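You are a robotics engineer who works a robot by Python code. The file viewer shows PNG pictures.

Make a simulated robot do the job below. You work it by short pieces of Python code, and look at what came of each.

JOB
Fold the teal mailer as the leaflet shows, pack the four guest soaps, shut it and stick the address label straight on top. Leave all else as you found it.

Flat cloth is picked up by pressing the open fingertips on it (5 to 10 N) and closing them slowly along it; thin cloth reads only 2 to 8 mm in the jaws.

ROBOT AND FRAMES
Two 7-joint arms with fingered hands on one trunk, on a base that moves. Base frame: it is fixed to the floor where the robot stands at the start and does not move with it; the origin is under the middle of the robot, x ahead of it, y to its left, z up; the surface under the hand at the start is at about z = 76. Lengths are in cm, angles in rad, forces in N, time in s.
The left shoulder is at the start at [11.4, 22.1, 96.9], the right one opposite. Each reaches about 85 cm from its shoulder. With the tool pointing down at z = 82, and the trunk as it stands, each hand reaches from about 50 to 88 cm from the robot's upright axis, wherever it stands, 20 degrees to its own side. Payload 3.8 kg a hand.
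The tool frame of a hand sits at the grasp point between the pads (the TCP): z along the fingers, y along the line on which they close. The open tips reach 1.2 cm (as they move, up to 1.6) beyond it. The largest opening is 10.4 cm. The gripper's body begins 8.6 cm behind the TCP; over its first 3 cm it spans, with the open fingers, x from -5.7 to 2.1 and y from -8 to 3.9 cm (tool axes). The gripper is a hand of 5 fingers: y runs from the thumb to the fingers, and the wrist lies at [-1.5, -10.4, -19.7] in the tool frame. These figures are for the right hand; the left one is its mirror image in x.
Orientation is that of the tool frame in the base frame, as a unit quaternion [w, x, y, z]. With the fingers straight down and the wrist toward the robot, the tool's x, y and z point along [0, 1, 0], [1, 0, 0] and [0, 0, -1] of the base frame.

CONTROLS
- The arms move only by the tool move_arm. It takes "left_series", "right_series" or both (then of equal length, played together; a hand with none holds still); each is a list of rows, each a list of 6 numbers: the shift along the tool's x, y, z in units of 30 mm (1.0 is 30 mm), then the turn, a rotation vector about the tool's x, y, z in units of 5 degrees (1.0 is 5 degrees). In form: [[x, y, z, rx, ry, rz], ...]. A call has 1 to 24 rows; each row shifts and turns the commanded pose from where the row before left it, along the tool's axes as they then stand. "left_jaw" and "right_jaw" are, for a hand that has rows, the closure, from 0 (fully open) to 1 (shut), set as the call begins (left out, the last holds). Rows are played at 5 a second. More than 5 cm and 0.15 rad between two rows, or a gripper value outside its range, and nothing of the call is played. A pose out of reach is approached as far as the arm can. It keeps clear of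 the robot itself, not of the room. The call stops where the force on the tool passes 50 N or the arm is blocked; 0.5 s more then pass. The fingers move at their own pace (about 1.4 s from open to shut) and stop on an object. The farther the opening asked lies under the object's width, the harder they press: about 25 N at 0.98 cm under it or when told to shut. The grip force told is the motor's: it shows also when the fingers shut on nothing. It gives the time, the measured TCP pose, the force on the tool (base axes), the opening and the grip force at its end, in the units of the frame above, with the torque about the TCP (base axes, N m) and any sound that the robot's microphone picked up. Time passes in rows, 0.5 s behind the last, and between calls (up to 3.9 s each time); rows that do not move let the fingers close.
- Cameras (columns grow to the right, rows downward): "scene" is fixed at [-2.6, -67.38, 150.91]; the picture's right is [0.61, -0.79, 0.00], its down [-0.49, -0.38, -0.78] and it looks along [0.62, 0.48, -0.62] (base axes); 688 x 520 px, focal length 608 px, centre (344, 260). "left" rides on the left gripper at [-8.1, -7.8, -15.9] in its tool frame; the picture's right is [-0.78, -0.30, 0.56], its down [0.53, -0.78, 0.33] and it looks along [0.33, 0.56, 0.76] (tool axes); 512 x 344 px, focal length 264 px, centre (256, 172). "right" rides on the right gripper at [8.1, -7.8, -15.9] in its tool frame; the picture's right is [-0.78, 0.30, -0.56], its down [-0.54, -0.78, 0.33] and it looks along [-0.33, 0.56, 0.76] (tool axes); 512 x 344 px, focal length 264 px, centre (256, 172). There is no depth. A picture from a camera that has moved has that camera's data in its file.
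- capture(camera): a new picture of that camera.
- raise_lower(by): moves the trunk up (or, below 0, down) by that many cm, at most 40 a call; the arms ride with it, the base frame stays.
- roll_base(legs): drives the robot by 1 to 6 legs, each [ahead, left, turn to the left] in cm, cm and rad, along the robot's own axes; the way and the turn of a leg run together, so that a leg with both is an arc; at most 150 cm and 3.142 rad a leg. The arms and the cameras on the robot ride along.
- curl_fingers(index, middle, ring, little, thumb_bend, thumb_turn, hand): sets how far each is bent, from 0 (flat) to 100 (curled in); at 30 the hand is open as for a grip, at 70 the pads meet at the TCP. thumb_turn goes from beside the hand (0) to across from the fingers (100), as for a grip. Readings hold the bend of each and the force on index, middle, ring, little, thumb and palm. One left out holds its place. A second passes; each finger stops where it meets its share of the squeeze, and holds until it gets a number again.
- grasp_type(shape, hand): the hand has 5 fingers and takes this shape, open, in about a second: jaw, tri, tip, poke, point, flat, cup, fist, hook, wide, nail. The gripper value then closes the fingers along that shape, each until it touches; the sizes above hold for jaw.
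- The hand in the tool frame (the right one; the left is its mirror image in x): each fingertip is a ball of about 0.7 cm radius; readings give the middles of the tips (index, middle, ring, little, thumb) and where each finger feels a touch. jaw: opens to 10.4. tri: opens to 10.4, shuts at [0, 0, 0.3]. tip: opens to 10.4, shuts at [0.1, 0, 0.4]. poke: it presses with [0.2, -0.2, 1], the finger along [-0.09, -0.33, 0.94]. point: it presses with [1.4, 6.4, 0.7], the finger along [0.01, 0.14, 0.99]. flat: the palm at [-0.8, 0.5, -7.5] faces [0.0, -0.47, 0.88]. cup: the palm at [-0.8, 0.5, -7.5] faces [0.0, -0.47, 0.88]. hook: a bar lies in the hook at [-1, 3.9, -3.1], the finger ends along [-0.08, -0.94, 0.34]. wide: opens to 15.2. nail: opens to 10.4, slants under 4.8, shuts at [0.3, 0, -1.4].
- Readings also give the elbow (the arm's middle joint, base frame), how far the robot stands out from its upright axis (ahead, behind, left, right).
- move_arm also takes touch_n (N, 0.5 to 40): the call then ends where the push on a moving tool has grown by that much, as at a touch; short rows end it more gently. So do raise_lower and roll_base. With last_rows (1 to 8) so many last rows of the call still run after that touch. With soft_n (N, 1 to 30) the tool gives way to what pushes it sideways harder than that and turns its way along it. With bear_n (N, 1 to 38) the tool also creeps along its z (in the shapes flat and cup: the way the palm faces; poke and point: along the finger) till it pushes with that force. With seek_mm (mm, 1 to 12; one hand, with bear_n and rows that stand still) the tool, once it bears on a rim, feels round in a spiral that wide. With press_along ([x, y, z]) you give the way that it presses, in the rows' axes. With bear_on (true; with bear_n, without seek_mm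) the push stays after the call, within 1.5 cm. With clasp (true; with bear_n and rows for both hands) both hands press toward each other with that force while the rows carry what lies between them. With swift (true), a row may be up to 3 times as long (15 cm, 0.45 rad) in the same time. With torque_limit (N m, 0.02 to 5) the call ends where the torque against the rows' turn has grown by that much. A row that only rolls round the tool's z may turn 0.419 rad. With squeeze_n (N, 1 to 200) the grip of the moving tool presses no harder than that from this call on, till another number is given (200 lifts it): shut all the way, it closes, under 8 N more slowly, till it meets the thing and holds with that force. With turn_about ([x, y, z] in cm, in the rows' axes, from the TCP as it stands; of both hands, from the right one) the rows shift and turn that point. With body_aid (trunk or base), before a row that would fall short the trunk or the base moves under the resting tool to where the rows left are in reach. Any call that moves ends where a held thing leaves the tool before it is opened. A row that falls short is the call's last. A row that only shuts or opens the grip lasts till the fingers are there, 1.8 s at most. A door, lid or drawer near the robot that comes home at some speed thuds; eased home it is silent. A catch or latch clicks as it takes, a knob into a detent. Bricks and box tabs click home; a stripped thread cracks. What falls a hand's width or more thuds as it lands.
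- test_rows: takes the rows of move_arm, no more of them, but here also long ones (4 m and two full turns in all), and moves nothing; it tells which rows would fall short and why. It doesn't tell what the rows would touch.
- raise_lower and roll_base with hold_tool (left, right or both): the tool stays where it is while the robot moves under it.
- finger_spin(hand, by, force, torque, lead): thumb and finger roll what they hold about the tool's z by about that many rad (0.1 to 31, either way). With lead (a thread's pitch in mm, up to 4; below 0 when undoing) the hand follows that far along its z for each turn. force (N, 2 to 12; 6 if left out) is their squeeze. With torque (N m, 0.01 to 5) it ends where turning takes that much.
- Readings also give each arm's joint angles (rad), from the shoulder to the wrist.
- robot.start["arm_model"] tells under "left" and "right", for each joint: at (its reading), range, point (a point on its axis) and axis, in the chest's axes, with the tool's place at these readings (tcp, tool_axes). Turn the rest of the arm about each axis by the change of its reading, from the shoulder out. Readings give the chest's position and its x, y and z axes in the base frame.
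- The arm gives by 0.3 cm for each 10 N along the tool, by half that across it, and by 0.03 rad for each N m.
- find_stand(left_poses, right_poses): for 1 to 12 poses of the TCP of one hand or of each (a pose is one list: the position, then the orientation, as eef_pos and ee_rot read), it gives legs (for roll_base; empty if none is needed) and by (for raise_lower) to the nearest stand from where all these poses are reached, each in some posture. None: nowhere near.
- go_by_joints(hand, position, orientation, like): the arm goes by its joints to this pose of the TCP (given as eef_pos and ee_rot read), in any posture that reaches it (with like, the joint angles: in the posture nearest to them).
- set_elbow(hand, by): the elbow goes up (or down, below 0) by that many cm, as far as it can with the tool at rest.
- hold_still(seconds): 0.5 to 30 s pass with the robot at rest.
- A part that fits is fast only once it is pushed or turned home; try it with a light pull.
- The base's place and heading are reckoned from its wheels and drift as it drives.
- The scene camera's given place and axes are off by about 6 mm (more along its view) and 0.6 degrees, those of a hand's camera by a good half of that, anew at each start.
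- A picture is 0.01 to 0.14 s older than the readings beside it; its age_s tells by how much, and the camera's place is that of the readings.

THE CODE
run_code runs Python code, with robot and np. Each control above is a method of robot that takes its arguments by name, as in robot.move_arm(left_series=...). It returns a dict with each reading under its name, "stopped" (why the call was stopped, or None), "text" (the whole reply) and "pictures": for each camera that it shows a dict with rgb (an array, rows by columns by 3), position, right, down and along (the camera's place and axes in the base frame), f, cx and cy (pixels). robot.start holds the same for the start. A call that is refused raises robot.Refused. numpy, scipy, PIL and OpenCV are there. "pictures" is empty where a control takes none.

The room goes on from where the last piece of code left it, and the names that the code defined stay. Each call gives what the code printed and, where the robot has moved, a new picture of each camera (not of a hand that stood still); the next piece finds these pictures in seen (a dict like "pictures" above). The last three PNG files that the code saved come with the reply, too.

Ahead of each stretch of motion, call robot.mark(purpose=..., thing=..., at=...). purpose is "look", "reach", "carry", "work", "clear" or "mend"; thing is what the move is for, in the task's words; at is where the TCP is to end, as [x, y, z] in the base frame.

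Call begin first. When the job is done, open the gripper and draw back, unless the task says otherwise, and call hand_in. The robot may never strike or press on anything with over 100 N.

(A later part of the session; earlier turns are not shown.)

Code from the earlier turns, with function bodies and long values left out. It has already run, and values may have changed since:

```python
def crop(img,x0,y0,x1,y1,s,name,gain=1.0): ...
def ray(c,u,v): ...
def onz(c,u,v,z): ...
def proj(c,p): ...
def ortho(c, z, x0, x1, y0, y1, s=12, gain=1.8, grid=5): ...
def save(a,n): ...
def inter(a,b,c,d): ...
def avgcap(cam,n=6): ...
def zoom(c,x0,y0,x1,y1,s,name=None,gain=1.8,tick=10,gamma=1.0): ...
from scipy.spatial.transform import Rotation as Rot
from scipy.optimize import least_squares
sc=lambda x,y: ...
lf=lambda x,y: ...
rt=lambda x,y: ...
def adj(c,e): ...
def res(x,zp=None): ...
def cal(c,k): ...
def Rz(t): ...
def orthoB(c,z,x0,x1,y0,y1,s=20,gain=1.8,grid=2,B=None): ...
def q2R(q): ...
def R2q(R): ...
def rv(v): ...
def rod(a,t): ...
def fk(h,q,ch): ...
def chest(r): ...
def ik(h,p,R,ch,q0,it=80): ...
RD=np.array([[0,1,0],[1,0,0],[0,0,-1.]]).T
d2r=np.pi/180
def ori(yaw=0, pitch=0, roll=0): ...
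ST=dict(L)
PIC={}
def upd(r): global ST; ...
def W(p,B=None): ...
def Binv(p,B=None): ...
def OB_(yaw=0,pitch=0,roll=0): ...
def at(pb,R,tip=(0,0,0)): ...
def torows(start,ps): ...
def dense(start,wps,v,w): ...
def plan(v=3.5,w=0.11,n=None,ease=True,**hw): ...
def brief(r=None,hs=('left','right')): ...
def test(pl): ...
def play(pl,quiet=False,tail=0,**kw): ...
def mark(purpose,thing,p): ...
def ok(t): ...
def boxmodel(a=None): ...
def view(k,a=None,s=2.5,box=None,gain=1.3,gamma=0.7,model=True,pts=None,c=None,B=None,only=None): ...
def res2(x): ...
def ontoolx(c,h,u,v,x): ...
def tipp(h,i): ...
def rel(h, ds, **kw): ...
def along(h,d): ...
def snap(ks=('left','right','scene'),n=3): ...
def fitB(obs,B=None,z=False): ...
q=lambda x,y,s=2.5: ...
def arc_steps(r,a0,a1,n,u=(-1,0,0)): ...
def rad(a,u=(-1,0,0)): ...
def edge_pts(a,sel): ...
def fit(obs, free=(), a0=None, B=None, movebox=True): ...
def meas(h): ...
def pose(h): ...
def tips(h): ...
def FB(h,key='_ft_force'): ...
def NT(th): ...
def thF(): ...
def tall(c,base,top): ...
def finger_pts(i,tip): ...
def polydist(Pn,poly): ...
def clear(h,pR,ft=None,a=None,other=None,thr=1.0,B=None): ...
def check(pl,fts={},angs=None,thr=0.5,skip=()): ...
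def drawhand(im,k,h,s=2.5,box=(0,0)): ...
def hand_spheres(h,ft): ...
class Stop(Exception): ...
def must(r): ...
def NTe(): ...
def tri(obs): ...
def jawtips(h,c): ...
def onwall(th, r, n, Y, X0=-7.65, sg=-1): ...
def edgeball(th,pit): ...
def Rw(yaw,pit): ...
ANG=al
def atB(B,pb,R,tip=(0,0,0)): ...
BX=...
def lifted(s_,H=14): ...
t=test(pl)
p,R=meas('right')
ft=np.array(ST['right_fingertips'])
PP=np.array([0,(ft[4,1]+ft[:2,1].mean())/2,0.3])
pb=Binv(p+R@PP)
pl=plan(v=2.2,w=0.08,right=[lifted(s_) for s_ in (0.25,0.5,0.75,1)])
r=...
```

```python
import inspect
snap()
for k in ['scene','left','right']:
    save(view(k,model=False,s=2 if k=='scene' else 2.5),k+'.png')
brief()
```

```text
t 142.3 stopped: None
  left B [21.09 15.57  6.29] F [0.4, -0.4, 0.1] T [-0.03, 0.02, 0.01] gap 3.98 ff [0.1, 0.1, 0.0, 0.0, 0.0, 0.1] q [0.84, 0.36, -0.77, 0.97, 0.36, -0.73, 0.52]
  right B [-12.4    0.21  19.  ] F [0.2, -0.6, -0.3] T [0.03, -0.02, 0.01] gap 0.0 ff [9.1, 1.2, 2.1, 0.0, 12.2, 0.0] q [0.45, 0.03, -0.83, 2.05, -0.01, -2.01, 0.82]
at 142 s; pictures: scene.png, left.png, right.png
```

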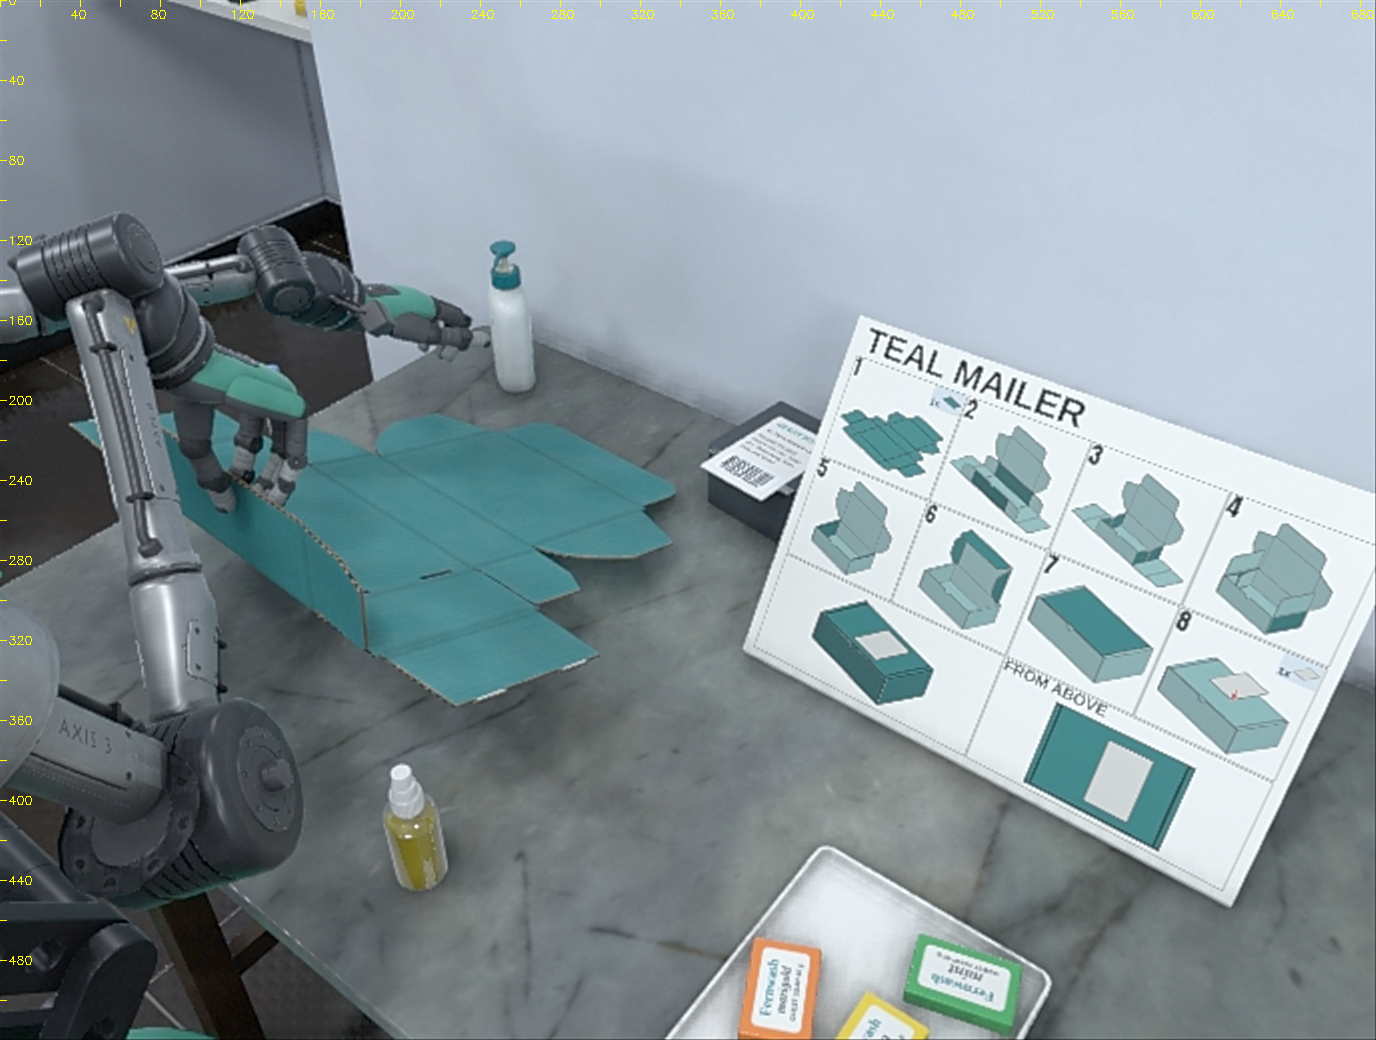

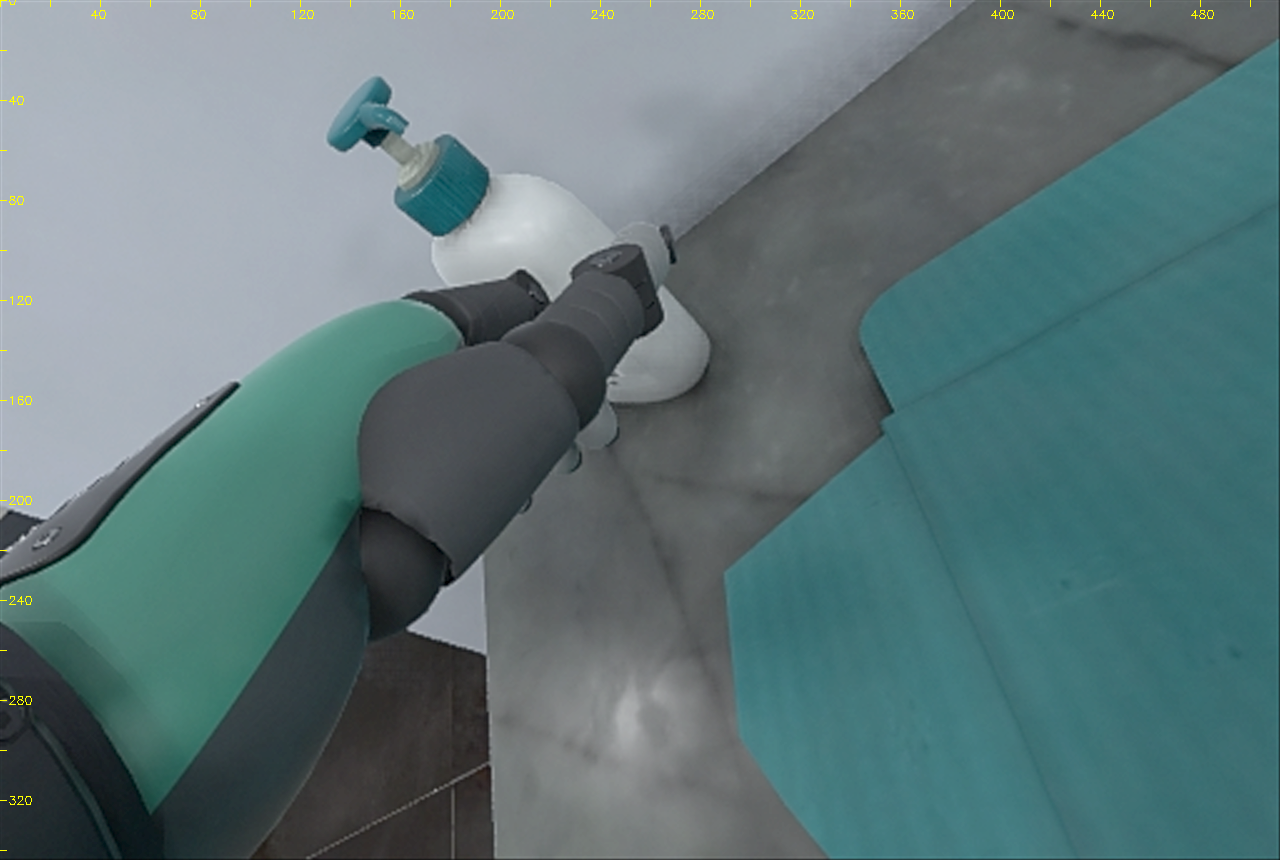

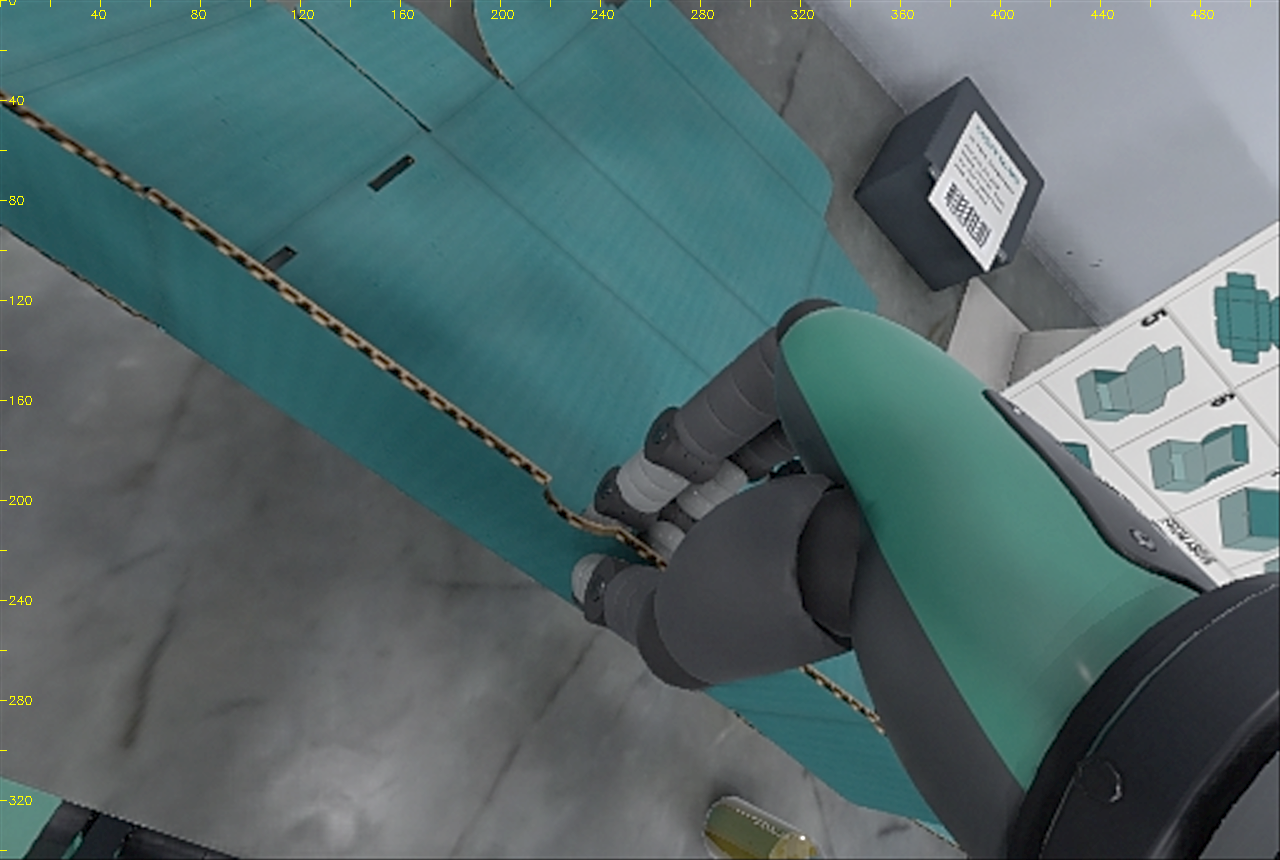

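```python
save(zoom(PIC['scene'],170,190,350,360,6,None,1.3,10,0.8),'z.png')
print(list(ST.keys()))
```

```text
['stopped', 'text', 't', 'left_eef_pos', 'left_ee_rot', 'left_ft_force', 'left_torque', 'left_finger_gap', 'left_gripper_force', 'left_shape', 'left_bend', 'left_finger forces', 'left_fingertips', 'left_joint angles', 'left_elbow', 'right_eef_pos', 'right_ee_rot', 'right_ft_force', 'right_torque', 'right_finger_gap', 'right_gripper_force', 'right_shape', 'right_bend', 'right_finger forces', 'right_fingertips', 'right_joint angles', 'right_elbow', 'trunk travel left (down, up)', 'robot x, y, heading', 'stands out', 'chest position', 'chest axes', 'pictures', "left joints allow a turn about the tool's z of", "right joints allow a turn about the tool's z of", 'left_mean force', 'left_still pressing with', 'left_touch', 'right_mean force', 'right_touch', 'stopped in row 8 (right hand)', 'stopped in row 6 (left hand)']
at 142 s; pictures: z.png
```

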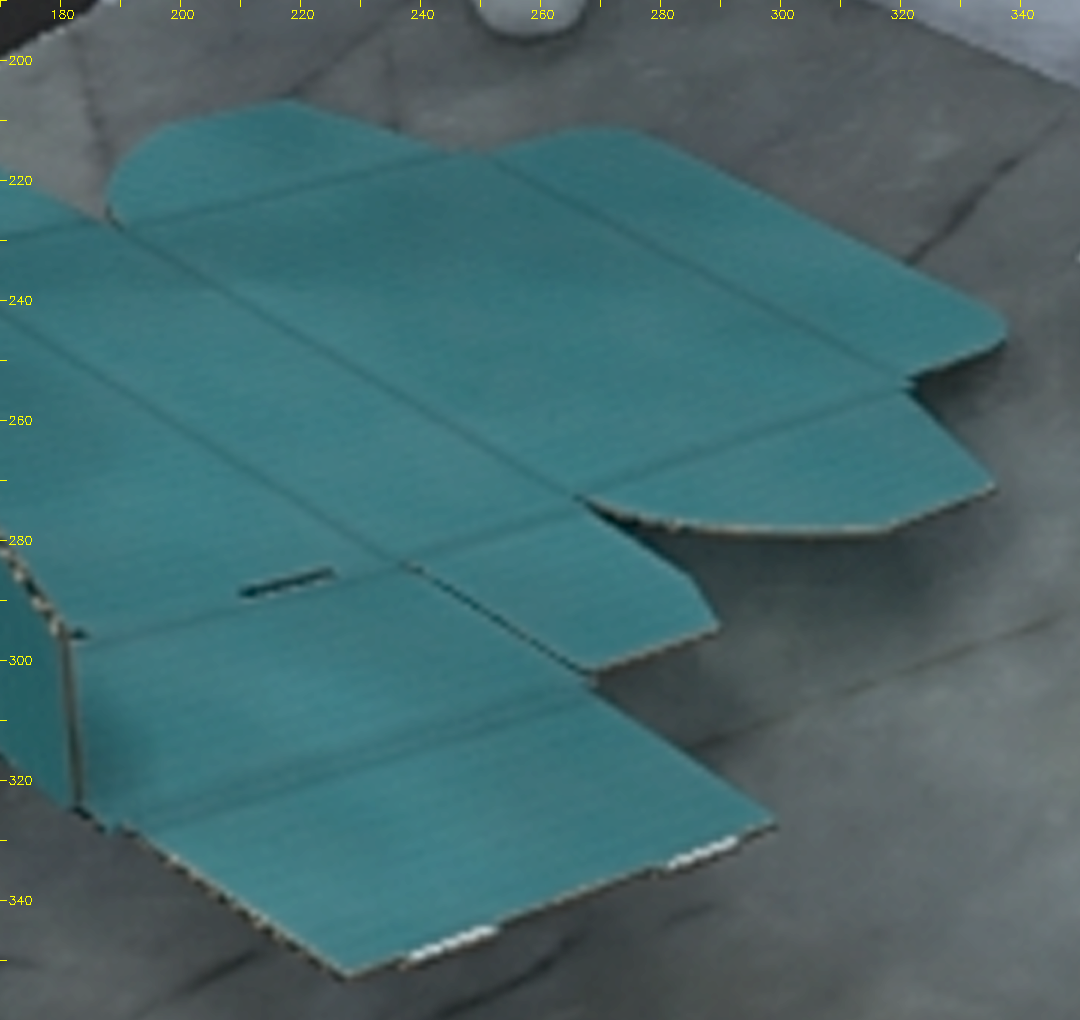

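```python
obs=[('left','lid',2,(353.3,167.5)),('left','wL',5,(290,229)),('left','wL',4,(296,294)),
('scene','wL',5,(219,206.5)),('scene','wR',5,(336,271.3)),('scene','wR',4,(318,278)),('scene','lid',1,(322.5,254)),
('scene','iR',2,(299.5,327.3)),('scene','iR',1,(227.5,352.5)),('scene','eBR',2,(290,294.5)),('scene','base',1,(237,284)),('scene','lid',3,(191,228)),('scene','lid',0,(266,273)),
('right','slotL1','c',(156.5,69.5)),('right','base',2,(172,52))]
def Wt(p,x): return np.array([x[0],x[1],x[2]])+Rz(x[3])@rv([0,x[4],0])@rv([x[5],0,0])@(np.array(p)-[-7.65,0,0])
def ff(x):
    a=dict(ANG); a.update(B=x[6],lid=x[7]); M=boxmodel(a); r=[]
    for k,n,i,uv in obs:
        p=M[n].mean(0) if i=='c' else M[n][i]
        r+=list(proj(PIC[k],Wt(p,x))-uv)
    return np.array(r)
s=least_squares(ff,[34.5,5.5,90.3,0,20*d2r,0,0,0],loss='soft_l1'); x=s.x; print(np.round(x,3),np.round(ff(x),1).reshape(-1,2).tolist())
a=dict(ANG); a.update(B=x[6],lid=x[7]); M=boxmodel(a)
for n,i in [('wL',4),('wL',5),('wL',6),('lid',2),('tuck',4),('tuck',3),('wR',5),('base',2),('iL',1),('iL',2)]: print(n,i,np.round(Wt(M[n][i],x),2))
print(tri([(PIC['left'],(290,229)),(PIC['scene'],(219,206.5))]))
XL=x.copy()
print(meas('left')[0],meas('right')[0]); print(np.array(ST['left_fingertips'])@meas('left')[1].T+meas('left')[0])
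```

```text
[35.    5.45 90.25 -0.09  0.35 -0.02  1.1   2.8 ] [[-0.3, 0.1], [0.4, -1.4], [0.2, -0.2], [-1.4, -0.1], [0.9, 0.0], [-1.5, 0.8], [-0.5, 0.4], [0.8, -0.9], [0.1, 0.1], [0.1, 0.0], [-0.0, -0.0], [-1.6, -0.3], [-0.8, -0.1], [0.5, -0.0], [-2.1, 0.5]]
wL 4 [63.8  20.25 80.43]
wL 5 [69.16 19.8  78.87]
wL 6 [70.77 13.25 78.4 ]
lid 2 [71.44 13.19 78.2 ]
tuck 4 [77.78 10.45 76.36]
tuck 3 [76.44 -6.69 76.73]
wR 5 [ 66.49 -14.48  79.62]
base 2 [50.23 15.99 84.74]
iL 1 [37.56 32.33 89.49]
iL 2 [50.95 31.18 84.59]
[69.47 19.99 78.5 ]
[68.76 20.36 82.57] [36.    3.51 95.28]
[[71.72 19.58 84.74]
 [72.3  21.32 84.3 ]
 [71.5  23.09 84.62]
 [70.34 25.09 85.99]
 [72.79 15.39 87.39]]
at 142 s; pictures: none, as the robot has not moved
```

```python
save(zoom(PIC['scene'],340,190,420,280,10,None,1.0,10,1.0),'z1.png')
save(zoom(PIC['right'],335,25,425,125,10,None,1.3,10,0.9),'z2.png')
LAB0={'scene':PIC['scene'],'right':PIC['right']}
for h in ('left','right'): print([ (j['range']) for j in robot.start['arm_model'][h]['joints']] if 'joints' in robot.start['arm_model'][h] else robot.start['arm_model'][h])
```

```text
{'at': [2.22198, 0.81856, -0.92886, 2.13663, 1.54409, -2.0101, 1.23098], 'range': [[-1.15192, 2.96706], [-0.40143, 2.56563], [-2.56563, 2.56563], [0.03491, 2.51327], [-2.86234, 2.86234], [-2.00713, 2.00713], [-3.00197, 3.00197]], 'point': [[3.96, 15.21, 0.02], [3.96, 22.11, 0.02], [8.72, 28.51, 3.64], [20.13, 41.82, 14.57], [19.49, 33.82, 21.95], [14.91, 14.78, 32.64], [19.61, 14.79, 29.77]], 'axis': [[0.0, -1.0, 0.0], [-0.6064, 0.0, 0.7951], [-0.5433, -0.7302, -0.4143], [0.8333, -0.4091, -0.3717], [0.2052, 0.8534, -0.4792], [-0.4909, -0.3338, -0.8047], [-0.8536, -0.0006, 0.5209]], 'slides': [False, False, False, False, False, False, False], 'tcp': [31.89, 13.29, 18.15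], 'tool_axes': [[-0.0008, 1.0, -0.0002], [0.9297, 0.0008, 0.3682], [0.3682, 0.0001, -0.9297]]}
{'at': [2.20418, 1.08402, -0.81472, 2.12948, 1.63293, -2.0101, 0.99065], 'range': [[-1.15192, 2.96706], [-0.40143, 2.56563], [-2.56563, 2.56563], [0.03491, 2.51327], [-2.86234, 2.86234], [-2.00713, 2.00713], [-3.00197, 3.00197]], 'point': [[3.96, -15.21, 0.02], [3.96, -22.11, 0.02], [7.26, -29.85, 2.44], [15.3, -46.91, 10.87], [15.32, -40.65, 19.79], [12.98, -23.76, 34.17], [17.68, -23.76, 31.31]], 'axis': [[0.0, -1.0, 0.0], [0.5921, 0.0, -0.8059], [0.377, -0.8838, 0.277], [-0.9194, -0.3209, 0.2273], [-0.1049, 0.7572, 0.6448], [0.4353, -0.548, 0.7143], [0.8539, -0.0001, -0.5205]], 'slides': [False, False, False, False, False, False, False], 'tcp': [29.96, -22.26, 19.69], 'tool_axes': [[-0.0001, 1.0, -0.0003], [0.9295, 0.0002, 0.3687], [0.3687, -0.0003, -0.9295]]}
at 142 s; pictures: z1.png, z2.png
```

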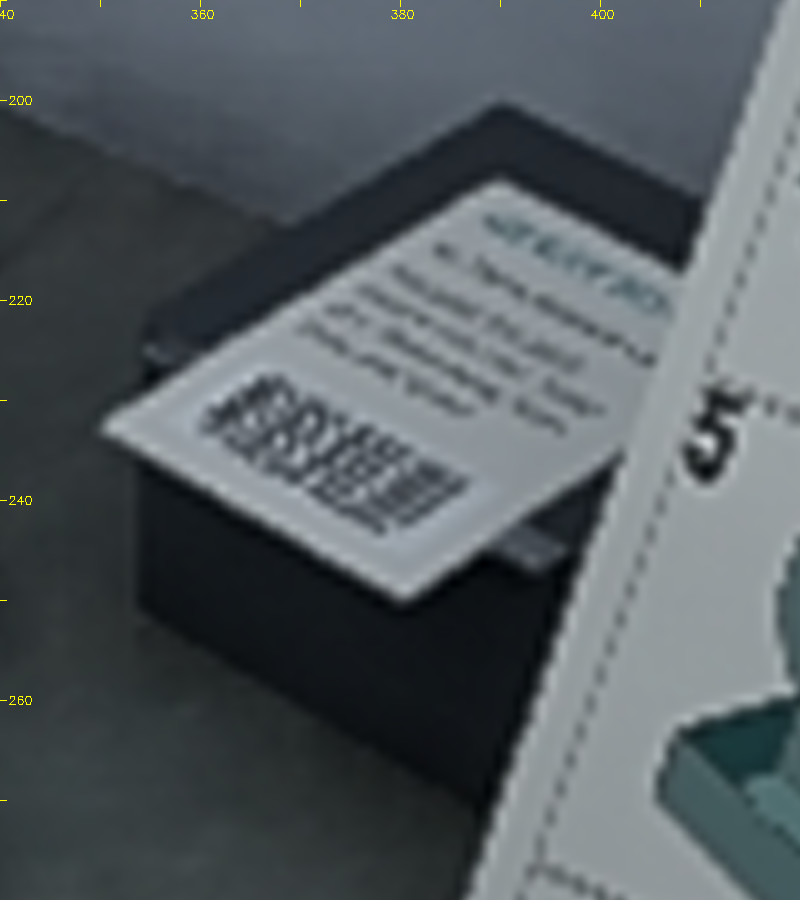

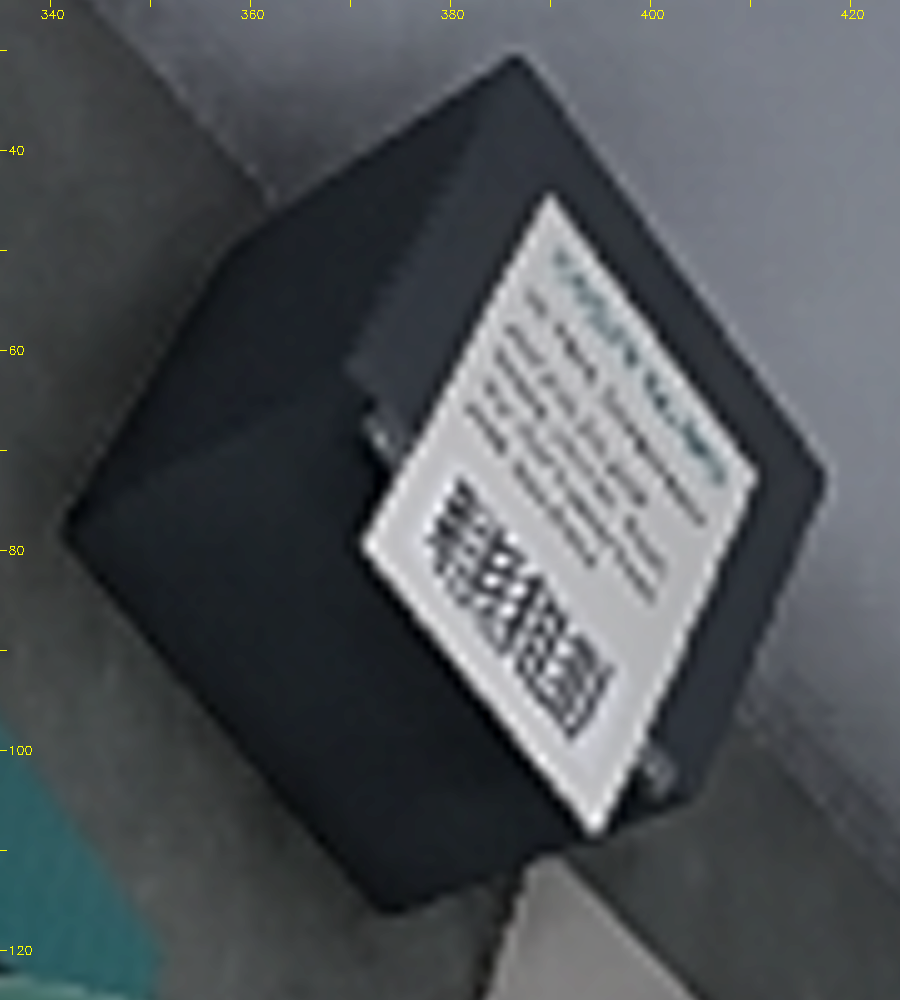

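```python
S_,R_=LAB0['scene'],LAB0['right']
LC={}
for n,a_,b_ in [('nearL',(349.8,232.8),(370.8,79.5)),('nearR',(380.3,250.5),(394.5,109)),('farL',(390,207.5),(390,44.2)),('dispFarL',(390.5,200),(386.5,30.3)),('dispBotL',(354,250.5),(341,78.5))]:
    p=tri([(S_,a_),(R_,b_)]); LC[n]=p; print(n,np.round(p,2),np.round(proj(S_,p)-a_,1),np.round(proj(R_,p)-b_,1))
print(np.round(onz(R_,411,72.8,LC['farL'][2]),2))
ch=chest(ST); q0=ST['left_joint angles']; TM=tipp('left',1)
for cx in (41,45):
  B_=dict(c=np.array([cx,5.5,76.28]),th=0.)
  for yaw,pit in [(0,10),(0,-10),(0,-25),(-30,10),(-30,-10),(-50,0),(-50,15),(-70,10)]:
    out=[]
    for a_ in (30,60,90,120,148):
        p,R=atB(B_,onwall(a_,18.9,0.9,14.8,7.65,1),ori(yaw,pit),TM); q_,e,m,pts=ik('left',p,R,ch,q0); out.append('%4.1f/%.2f'%(e,m))
    print(cx,yaw,pit,out)
```

```text
nearL [ 73.36 -12.33  83.57] [ 0.1 -0.3] [-0.3  0.2]
nearR [ 72.37 -20.01  83.55] [ 0.2 -0.5] [-0.4  0.4]
farL [ 84.95 -13.75  83.74] [ 0.  -0.1] [-0.1  0.1]
dispFarL [ 87.79 -12.01  83.41] [ 0.1 -0.2] [-0.1  0.1]
dispBotL [ 77.01 -10.76  76.33] [ 0. -0.] [-0. -0.]
[ 84.02 -21.49  83.74]
41 0 10 [' 0.0/0.94', ' 0.0/0.67', ' 0.0/0.28', ' 0.0/0.01', ' 0.0/0.00']
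41 0 -10 [' 0.0/0.86', ' 0.0/0.67', ' 0.0/0.46', ' 0.0/0.13', ' 0.0/0.02']
41 0 -25 [' 0.0/0.68', ' 0.0/0.55', ' 0.0/0.51', ' 0.0/0.31', ' 0.0/0.15']
41 -30 10 [' 0.0/1.06', ' 0.0/0.80', ' 0.0/0.40', ' 0.0/0.12', ' 0.0/0.09']
41 -30 -10 [' 0.0/0.91', ' 0.0/0.81', ' 0.0/0.53', ' 0.0/0.20', ' 0.0/0.08']
41 -50 0 [' 0.0/0.84', ' 0.0/0.95', ' 0.0/0.60', ' 0.0/0.28', ' 0.0/0.18']
41 -50 15 [' 0.0/0.86', ' 0.0/1.03', ' 0.0/0.59', ' 0.0/0.31', ' 0.0/0.27']
41 -70 10 [' 1.9/0.07', ' 0.0/0.78', ' 0.0/0.84', ' 0.0/0.50', ' 0.0/0.41']
45 0 10 [' 0.0/0.85', ' 0.0/0.84', ' 0.0/0.42', ' 0.0/0.13', ' 0.0/0.09']
45 0 -10 [' 0.0/0.73', ' 0.0/0.69', ' 0.0/0.60', ' 0.0/0.27', ' 0.0/0.14']
45 0 -25 [' 2.4/0.00', ' 0.0/0.56', ' 0.0/0.52', ' 0.0/0.46', ' 0.0/0.28']
45 -30 10 [' 0.0/0.92', ' 0.0/0.99', ' 0.0/0.54', ' 0.0/0.24', ' 0.0/0.18']
45 -30 -10 [' 0.0/0.59', ' 0.0/0.82', ' 0.0/0.70', ' 0.0/0.34', ' 0.0/0.20']
45 -50 0 [' 0.1/0.16', ' 0.0/0.92', ' 0.0/0.77', ' 0.0/0.42', ' 0.0/0.30']
45 -50 15 [' 0.0/0.33', ' 0.0/1.10', ' 0.0/0.75', ' 0.0/0.43', ' 0.0/0.36']
45 -70 10 [' 6.4/0.00', ' 0.0/0.73', ' 0.0/0.83', ' 0.0/0.65', ' 0.0/0.53']
at 142 s; pictures: none, as the robot has not moved
```

```python
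BT=dict(c=np.array([44.,5.5,76.28]),th=0.)
TM=tipp('left',1)
def wt(p,R,tip): return (np.array(p,float)-R@tip,R)
Rl=ori(0,10)
ent=[wt([72.6,18.0,80.0],Rl,TM),wt([72.2,17.4,77.3],Rl,TM),wt([70.8,17.4,77.05],Rl,TM),wt([68.4,17.4,77.15],Rl,TM)]
pl=plan(2.5,0.1,left=ent); t=test(pl)
def blank(x): return np.array(x[:3]),Rz(x[3])@rv([0,x[4],0])@rv([x[5],0,0])
c0,R0=blank(XL); pR,RR=pose('right')
prel,Rrel=R0.T@(pR-c0),R0.T@RR
print('hand in blank',np.round(prel+[-7.65,0,0],2),np.round(Rot.from_matrix(Rrel@RD.T).as_rotvec()/d2r,1))
lrel=R0.T@(np.array([68.4,17.4,77.15])-c0); print('tip in blank',np.round(lrel+[-7.65,0,0],2))
X1=np.array([36.35,5.5,76.4,0,-5*d2r,0])
def both(s):
    x=XL[:6]+(X1-XL[:6])*s; k=min(1,s*1.6); x[3]=XL[3]*(1-k)
    # height of the far end rises gently
    zt=77.15+(78.2-77.15)*s+0.5*np.sin(np.pi*s)
    lr=lrel+np.array([0,0,-1.3-lrel[2]])*s
    from scipy.optimize import brentq
    x[4]=brentq(lambda t_:(x[:3]+Rz(x[3])@rv([0,t_,0])@lr)[2]-zt,-0.5,0.6)
    c,R=blank(x); return (c+R@prel,R@Rrel),wt(c+R@lr,ori(0,10-2*s),TM),x
for s_ in (0,.25,.5,.75,1):
    r_,l_,x=both(s_); print(np.round(x,2),np.round(r_[0],1),np.round(l_[0]+l_[1]@TM,1),'flap corner',np.round(Wt([-7.15,-27,0],x),1),'wingR',np.round(Wt([27.1,-17.2,0],x),1),'tuck',np.round(Wt([36.4,9.8,0],x),1))
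```

```text
test 6 rows: every row is in reach
left fingertips at the last pose, as now bent (base frame): [[67.9, 15.5, 77.7], [68.4, 17.3, 77.2], [67.7, 19.1, 77.6], [66.5, 21.0, 78.8], [68.9, 11.4, 80.4]]
hand in blank [-8.28 -1.97  5.08] [-0.1 -7.6  4.9]
tip in blank [27.14 14.78 -0.9 ]
[35.    5.45 90.25 -0.09  0.36 -0.02] [36.   3.5 95.3] [68.3 17.4 76.8] flap corner [ 33.4 -21.5  90.7] wingR [ 66.1 -14.5  78.4] tuck [76.8 11.7 74.5]
[35.34  5.47 86.78 -0.05  0.23 -0.02] [35.8  3.6 91.9] [69.6 18.5 77.5] flap corner [ 34.5 -21.5  87.1] wingR [ 68.3 -13.4  79. ] tuck [78.6 13.1 76.4]
[35.67  5.48 83.32 -0.02  0.12 -0.01] [35.6  3.6 88.5] [70.3 19.7 78. ] flap corner [ 35.7 -21.5  83.6] wingR [ 69.9 -12.3  79.5] tuck [79.6 14.5 78.1]
[36.01  5.49 79.86 -0.    0.01 -0.01] [35.4  3.5 85. ] [70.8 20.3 78.2] flap corner [ 36.5 -21.5  80. ] wingR [ 70.8 -11.7  79.6] tuck [80.1 15.3 79.3]
[36.35  5.5  76.4  -0.   -0.09  0.  ] [35.3  3.5 81.4] [71.1 20.3 78.2] flap corner [ 36.8 -21.5  76.4] wingR [ 71.  -11.7  79.5] tuck [80.2 15.3 80.3]
at 142 s; pictures: scene
```

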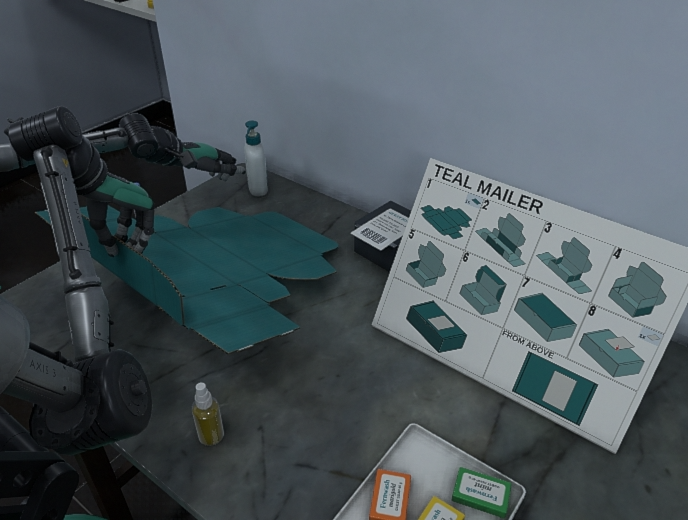

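```python
ent=[wt([72.6,18.0,80.0],Rl,TM),wt([72.2,17.4,77.35],Rl,TM),wt([70.8,17.4,77.08],Rl,TM),wt([68.0,17.4,77.1],Rl,TM)]
mark('reach','mailer lid wing',ent[-1][0])
pl=plan(1.8,0.1,left=ent); r=play(pl,jaw=None) if False else play(pl)
snap(); 
save(view('left',model=False),'left.png'); save(zoom(PIC['scene'],120,140,360,360,5,None,1.3,10,0.8),'z.png')
print(np.round(np.array(ST['left_fingertips'])@meas('left')[1].T+meas('left')[0],2))
```

```text
t 144.4 stopped: None
  left B [16.61 11.69 -0.82] F [1.6, 1.2, -1.4] T [-0.04, 0.12, 0.04] gap 4.01 ff [3.3, 0.0, 0.0, 0.0, 0.1, 0.0] q [0.7, 0.31, -0.81, 0.99, 0.14, -0.65, 0.75]
   ['left_touch: [[-0.99, 4.38, -2.58], -, -, -, -]', 'right_touch: [[0.28, -0.18, 0.15], [-0.89, -0.13, 0.17], [-2.66, -0.45, -0.13], [-4.32, -0.25, -1.35], [-0.21, -0.65, 0.38]]', "left joints allow a turn about the tool's z of: [0.349, -1.047]"]
[[67.5  15.47 77.6 ]
 [67.97 17.31 77.2 ]
 [67.15 19.07 77.49]
 [65.96 21.08 78.82]
 [68.52 11.44 80.38]]
at 144 s; pictures: scene, left, left.png, z.png
```

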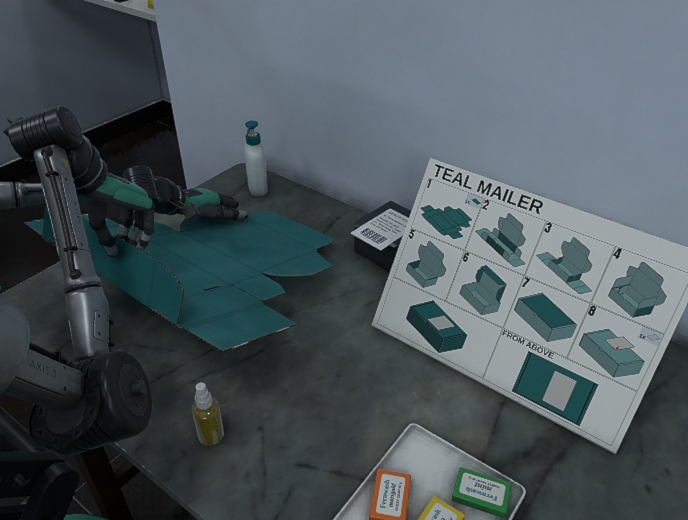

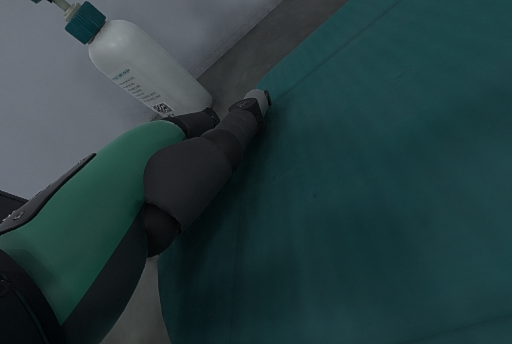

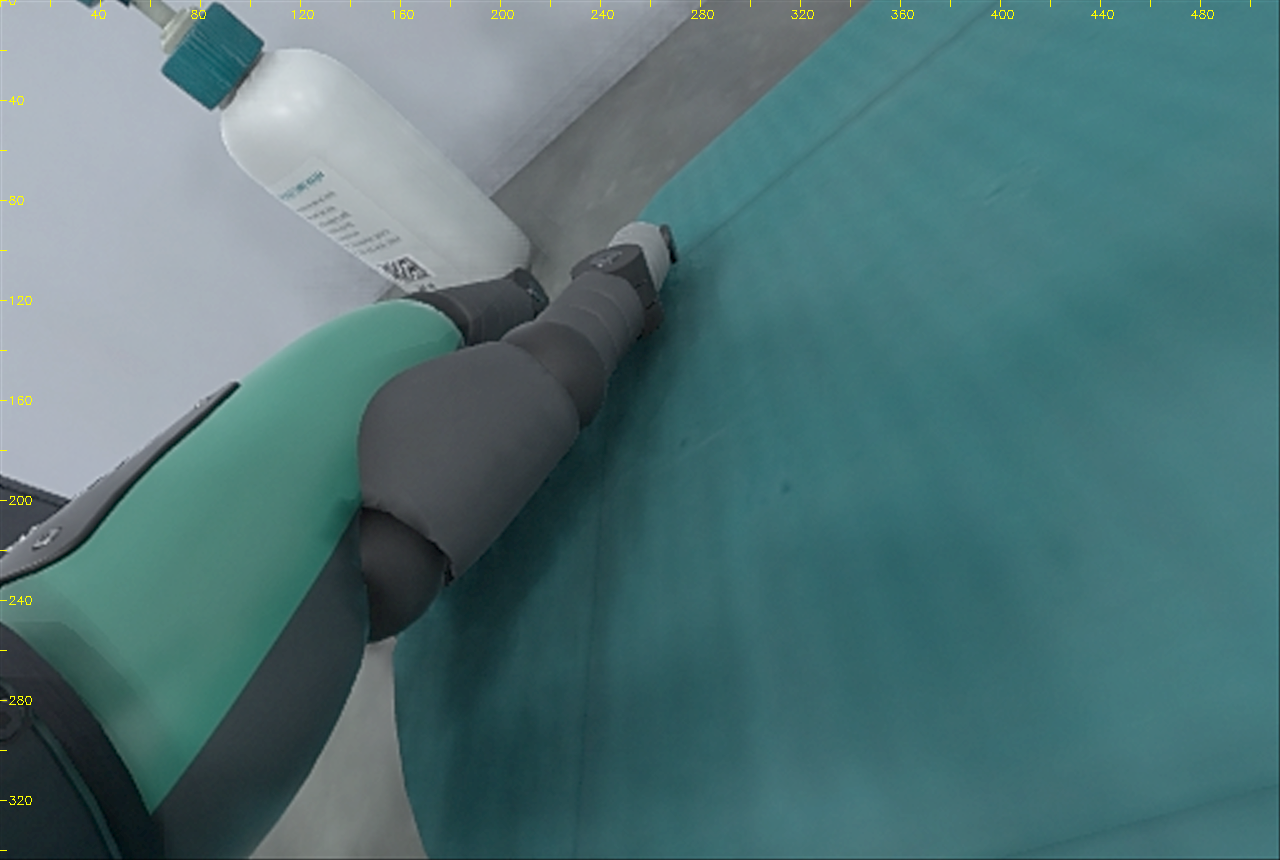

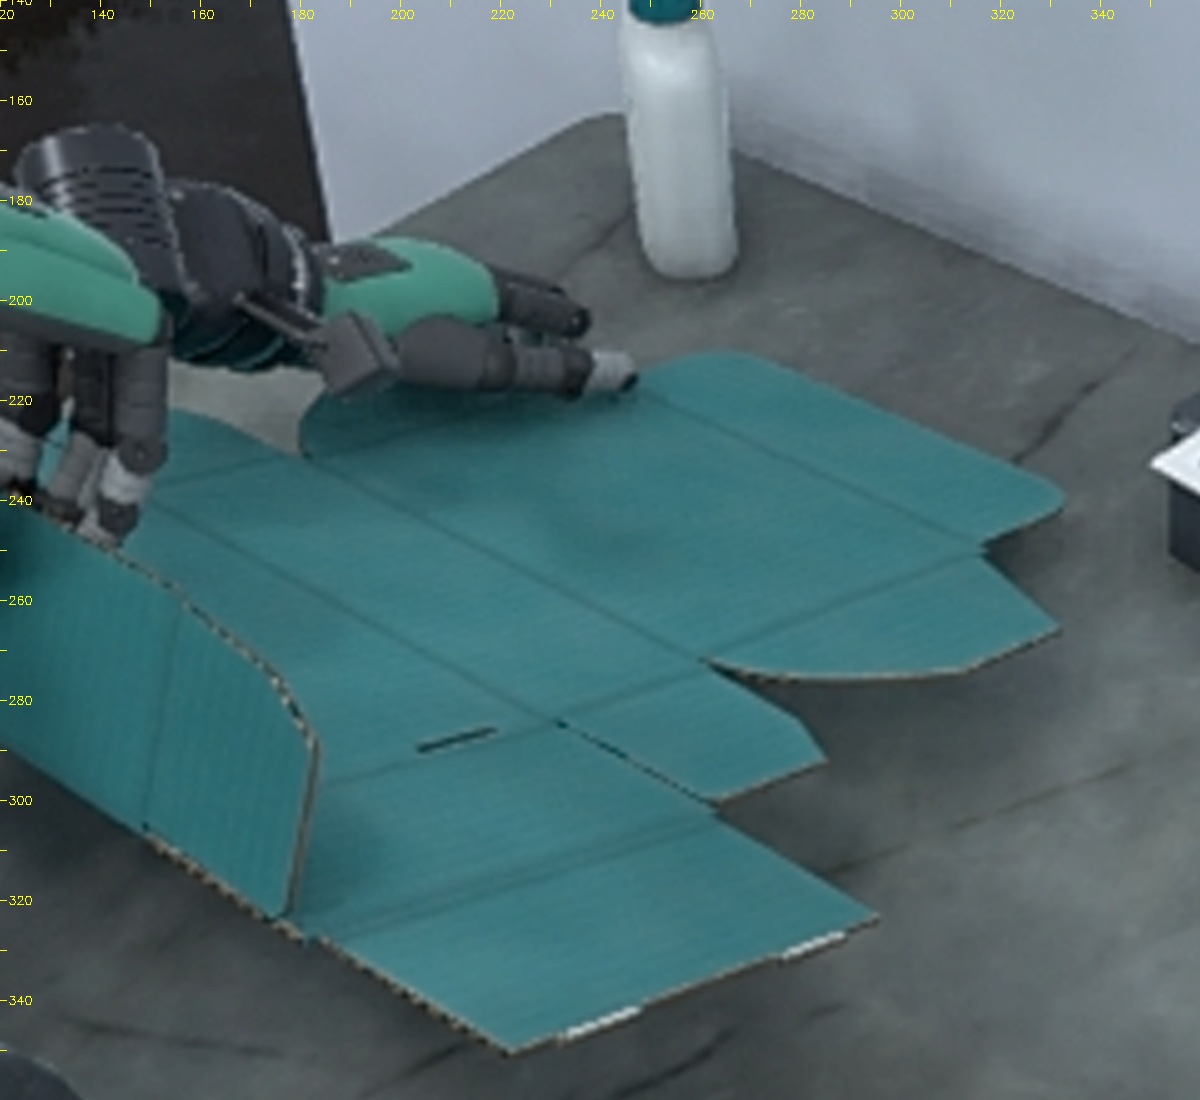

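```python
z5=lambda x,y:(120+x/5,140+y/5)
obs=[('scene','wR',5,z5(1060,629)),('scene','wR',4,z5(968,669)),('scene','lid',1,z5(988,550)),
('scene','iR',2,z5(880,917)),('scene','iR',1,z5(508,1055)),('scene','eBR',2,z5(826,760)),('scene','base',1,z5(556,721)),('scene','lid',3,z5(312,460)),('scene','lid',0,z5(702,660)),('scene','F',0,z5(146,833)),('scene','slotR1','c',z5(457,740))]
cont=meas('left')[0]+meas('left')[1]@np.array([-0.99,4.38,-2.58]); print(cont)
def ff(x):
    a=dict(ANG); a.update(B=x[6],lid=x[7]); M=boxmodel(a); r=[]
    for k,n,i,uv in obs:
        p=M[n].mean(0) if i=='c' else M[n][i]
        r+=list(proj(PIC[k],Wt(p,x))-uv)
    A,B_=Wt(M['wL'][5],x),Wt(M['wL'][6],x); u=(B_-A)/np.linalg.norm(B_-A); d=cont-A; r+=list(5*(d-u*(d@u)))
    return np.array(r+[x[6]*.2,x[7]*.2])
s=least_squares(ff,XL,loss='soft_l1'); x=s.x; print(np.round(x,3),np.round(ff(x),1))
a=dict(ANG); a.update(B=x[6],lid=x[7]); M=boxmodel(a)
for n,i in [('wL',5),('wL',6),('tuck',4),('tuck',3)]: print(n,i,np.round(Wt(M[n][i],x),2))
XL2=x.copy(); brief()
```

```text
[68.34 15.34 78.76]
[33.21  5.19 90.2  -0.08  0.33 -0.08  2.82  1.96] [ 1.1  0.2 -1.2  0.7  0.   0.3  0.4 -0.8  0.2  0.   0.4 -0.4 -0.1  0.6 -0.   0.3 -0.5 -0.3 -0.6  0.  -0.   0.3 -0.8 -0.2 -0.6  0.6  0.4]
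wL 5 [67.26 19.88 78.93]
wL 6 [69.06 13.35 78.86]
tuck 4 [76.2  10.65 77.18]
tuck 3 [75.32 -6.48 78.45]
t 144.4 stopped: None
  left B [16.61 11.69 -0.82] F [1.6, 1.2, -1.4] T [-0.04, 0.12, 0.04] gap 4.01 ff [3.3, 0.0, 0.0, 0.0, 0.1, 0.0] q [0.7, 0.31, -0.81, 0.99, 0.14, -0.65, 0.75]
  right B [-12.42   0.18  19.05] F [-2.8, -0.6, -0.3] T [-0.03, 0.08, 0.13] gap 0.0 ff [7.0, 0.8, 3.4, 2.0, 15.4, 0.0] q [0.45, 0.02, -0.82, 2.06, -0.0, -2.01, 0.81]
at 144 s; pictures: none, as the robot has not moved
```

```python
from scipy.optimize import brentq
CT=np.array([-0.99,4.38,-2.58])
BT=dict(c=np.array([43.5,5.5,76.28]),th=0.)
X1=np.array([35.85,5.5,76.45,0,-5*d2r,0])
def both(s):
    x=XL[:6]+(X1-XL[:6])*s; k=min(1,s*1.6); x[3]=XL[3]*(1-k)
    zt=78.76+(79.7-78.76)*s+0.7*np.sin(np.pi*s)
    lr=np.array([28.58+7.65-(2.0-1.3*min(1,s*2.5)),12.9,-0.1])
    x[4]=brentq(lambda t_:(x[:3]+Rz(x[3])@rv([0,t_,0])@rv([x[5],0,0])@lr)[2]-zt,-0.5,0.6)
    c,R=blank(x); return (c+R@prel,R@Rrel),wt(c+R@lr,ori(0,10),CT),x
for s_ in (0,.25,.5,.75,1):
    r_,l_,x=both(s_); print(np.round(x,2),np.round(r_[0],1),np.round(l_[0]+l_[1]@CT,1),'flap corner',np.round(Wt([-7.15,-27,0],x),1))
ss=[0.04,0.12,0.22,0.33,0.44,0.55,0.66,0.77,0.87,0.94,0.98,1.0]
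pl={'right':[both(s_)[0] for s_ in ss],'left':[both(s_)[1] for s_ in ss]}
t=test(pl)
if ok(t):
    mark('carry','teal mailer',pl['right'][-1][0]); r=play(pl)
    BX=dict(c=BT['c'].copy(),th=0.)
    snap(); save(view('left',model=False),'left.png'); save(view('right',model=True),'right.png'); save(view('scene',s=4,box=(100,140,400,400)),'z.png')
```

```text
[35.    5.45 90.25 -0.09  0.33 -0.02] [35.9  3.5 95.3] [68.2 15.5 78.8] flap corner [ 33.4 -21.5  90.7]
[35.21  5.47 86.8  -0.05  0.2  -0.02] [35.5  3.6 91.9] [70.1 16.6 79.5] flap corner [ 34.4 -21.5  87.2]
[35.42  5.48 83.35 -0.02  0.09 -0.01] [35.2  3.6 88.5] [71.  17.8 79.9] flap corner [ 35.5 -21.5  83.6]
[35.64  5.49 79.9  -0.   -0.01 -0.01] [35.   3.5 85. ] [71.2 18.4 80. ] flap corner [ 36.1 -21.5  80.1]
[35.85  5.5  76.45 -0.   -0.09  0.  ] [34.7  3.5 81.5] [71.2 18.4 79.7] flap corner [ 36.3 -21.5  76.5]
test 12 rows: every row is in reach
left fingertips at the last pose, as now bent (base frame): [[70.5, 18.6, 78.5], [70.9, 20.4, 78.1], [70.2, 22.2, 78.5], [69.0, 24.1, 79.7], [71.4, 14.5, 81.2]]
right fingertips at the last pose, as now bent (base frame): [[35.1, 3.9, 81.1], [35.3, 2.6, 81.3], [35.2, 0.8, 81.6], [35.1, -0.7, 82.8], [33.8, 3.4, 81.0]]
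t 147.3 stopped: None
  right B [-13.62   0.28   5.23] F [-1.5, -0.7, 4.7] T [-0.02, 0.03, 0.08] gap 0.0 ff [8.8, 0.6, 3.1, 1.0, 14.1, 0.1] q [0.21, 0.34, -1.16, 1.99, -0.51, -1.36, 1.15]
  left B [19.69 14.59  0.07] F [1.7, 0.7, 0.0] T [0.02, 0.11, 0.02] gap 4.01 ff [1.6, 0.0, 0.0, 0.1, 0.0, 0.0] q [0.8, 0.3, -0.81, 0.81, 0.29, -0.56, 0.59]
   ['left_touch: [[-1.14, 4.4, -2.61], -, -, -, -]', 'right_touch: [[0.24, -0.28, 0.27], [-1.13, -0.28, 0.28], [-2.71, -0.46, -0.02], [-4.27, -0.4, -1.31], [-0.1, -0.45, 0.28]]', "left joints allow a turn about the tool's z of: [0.175, -0.873]", "right joints allow a turn about the tool's z of: [0.873, -4.887]"]
at 147 s; pictures: scene, right, left, left.png, right.png, z.png
```

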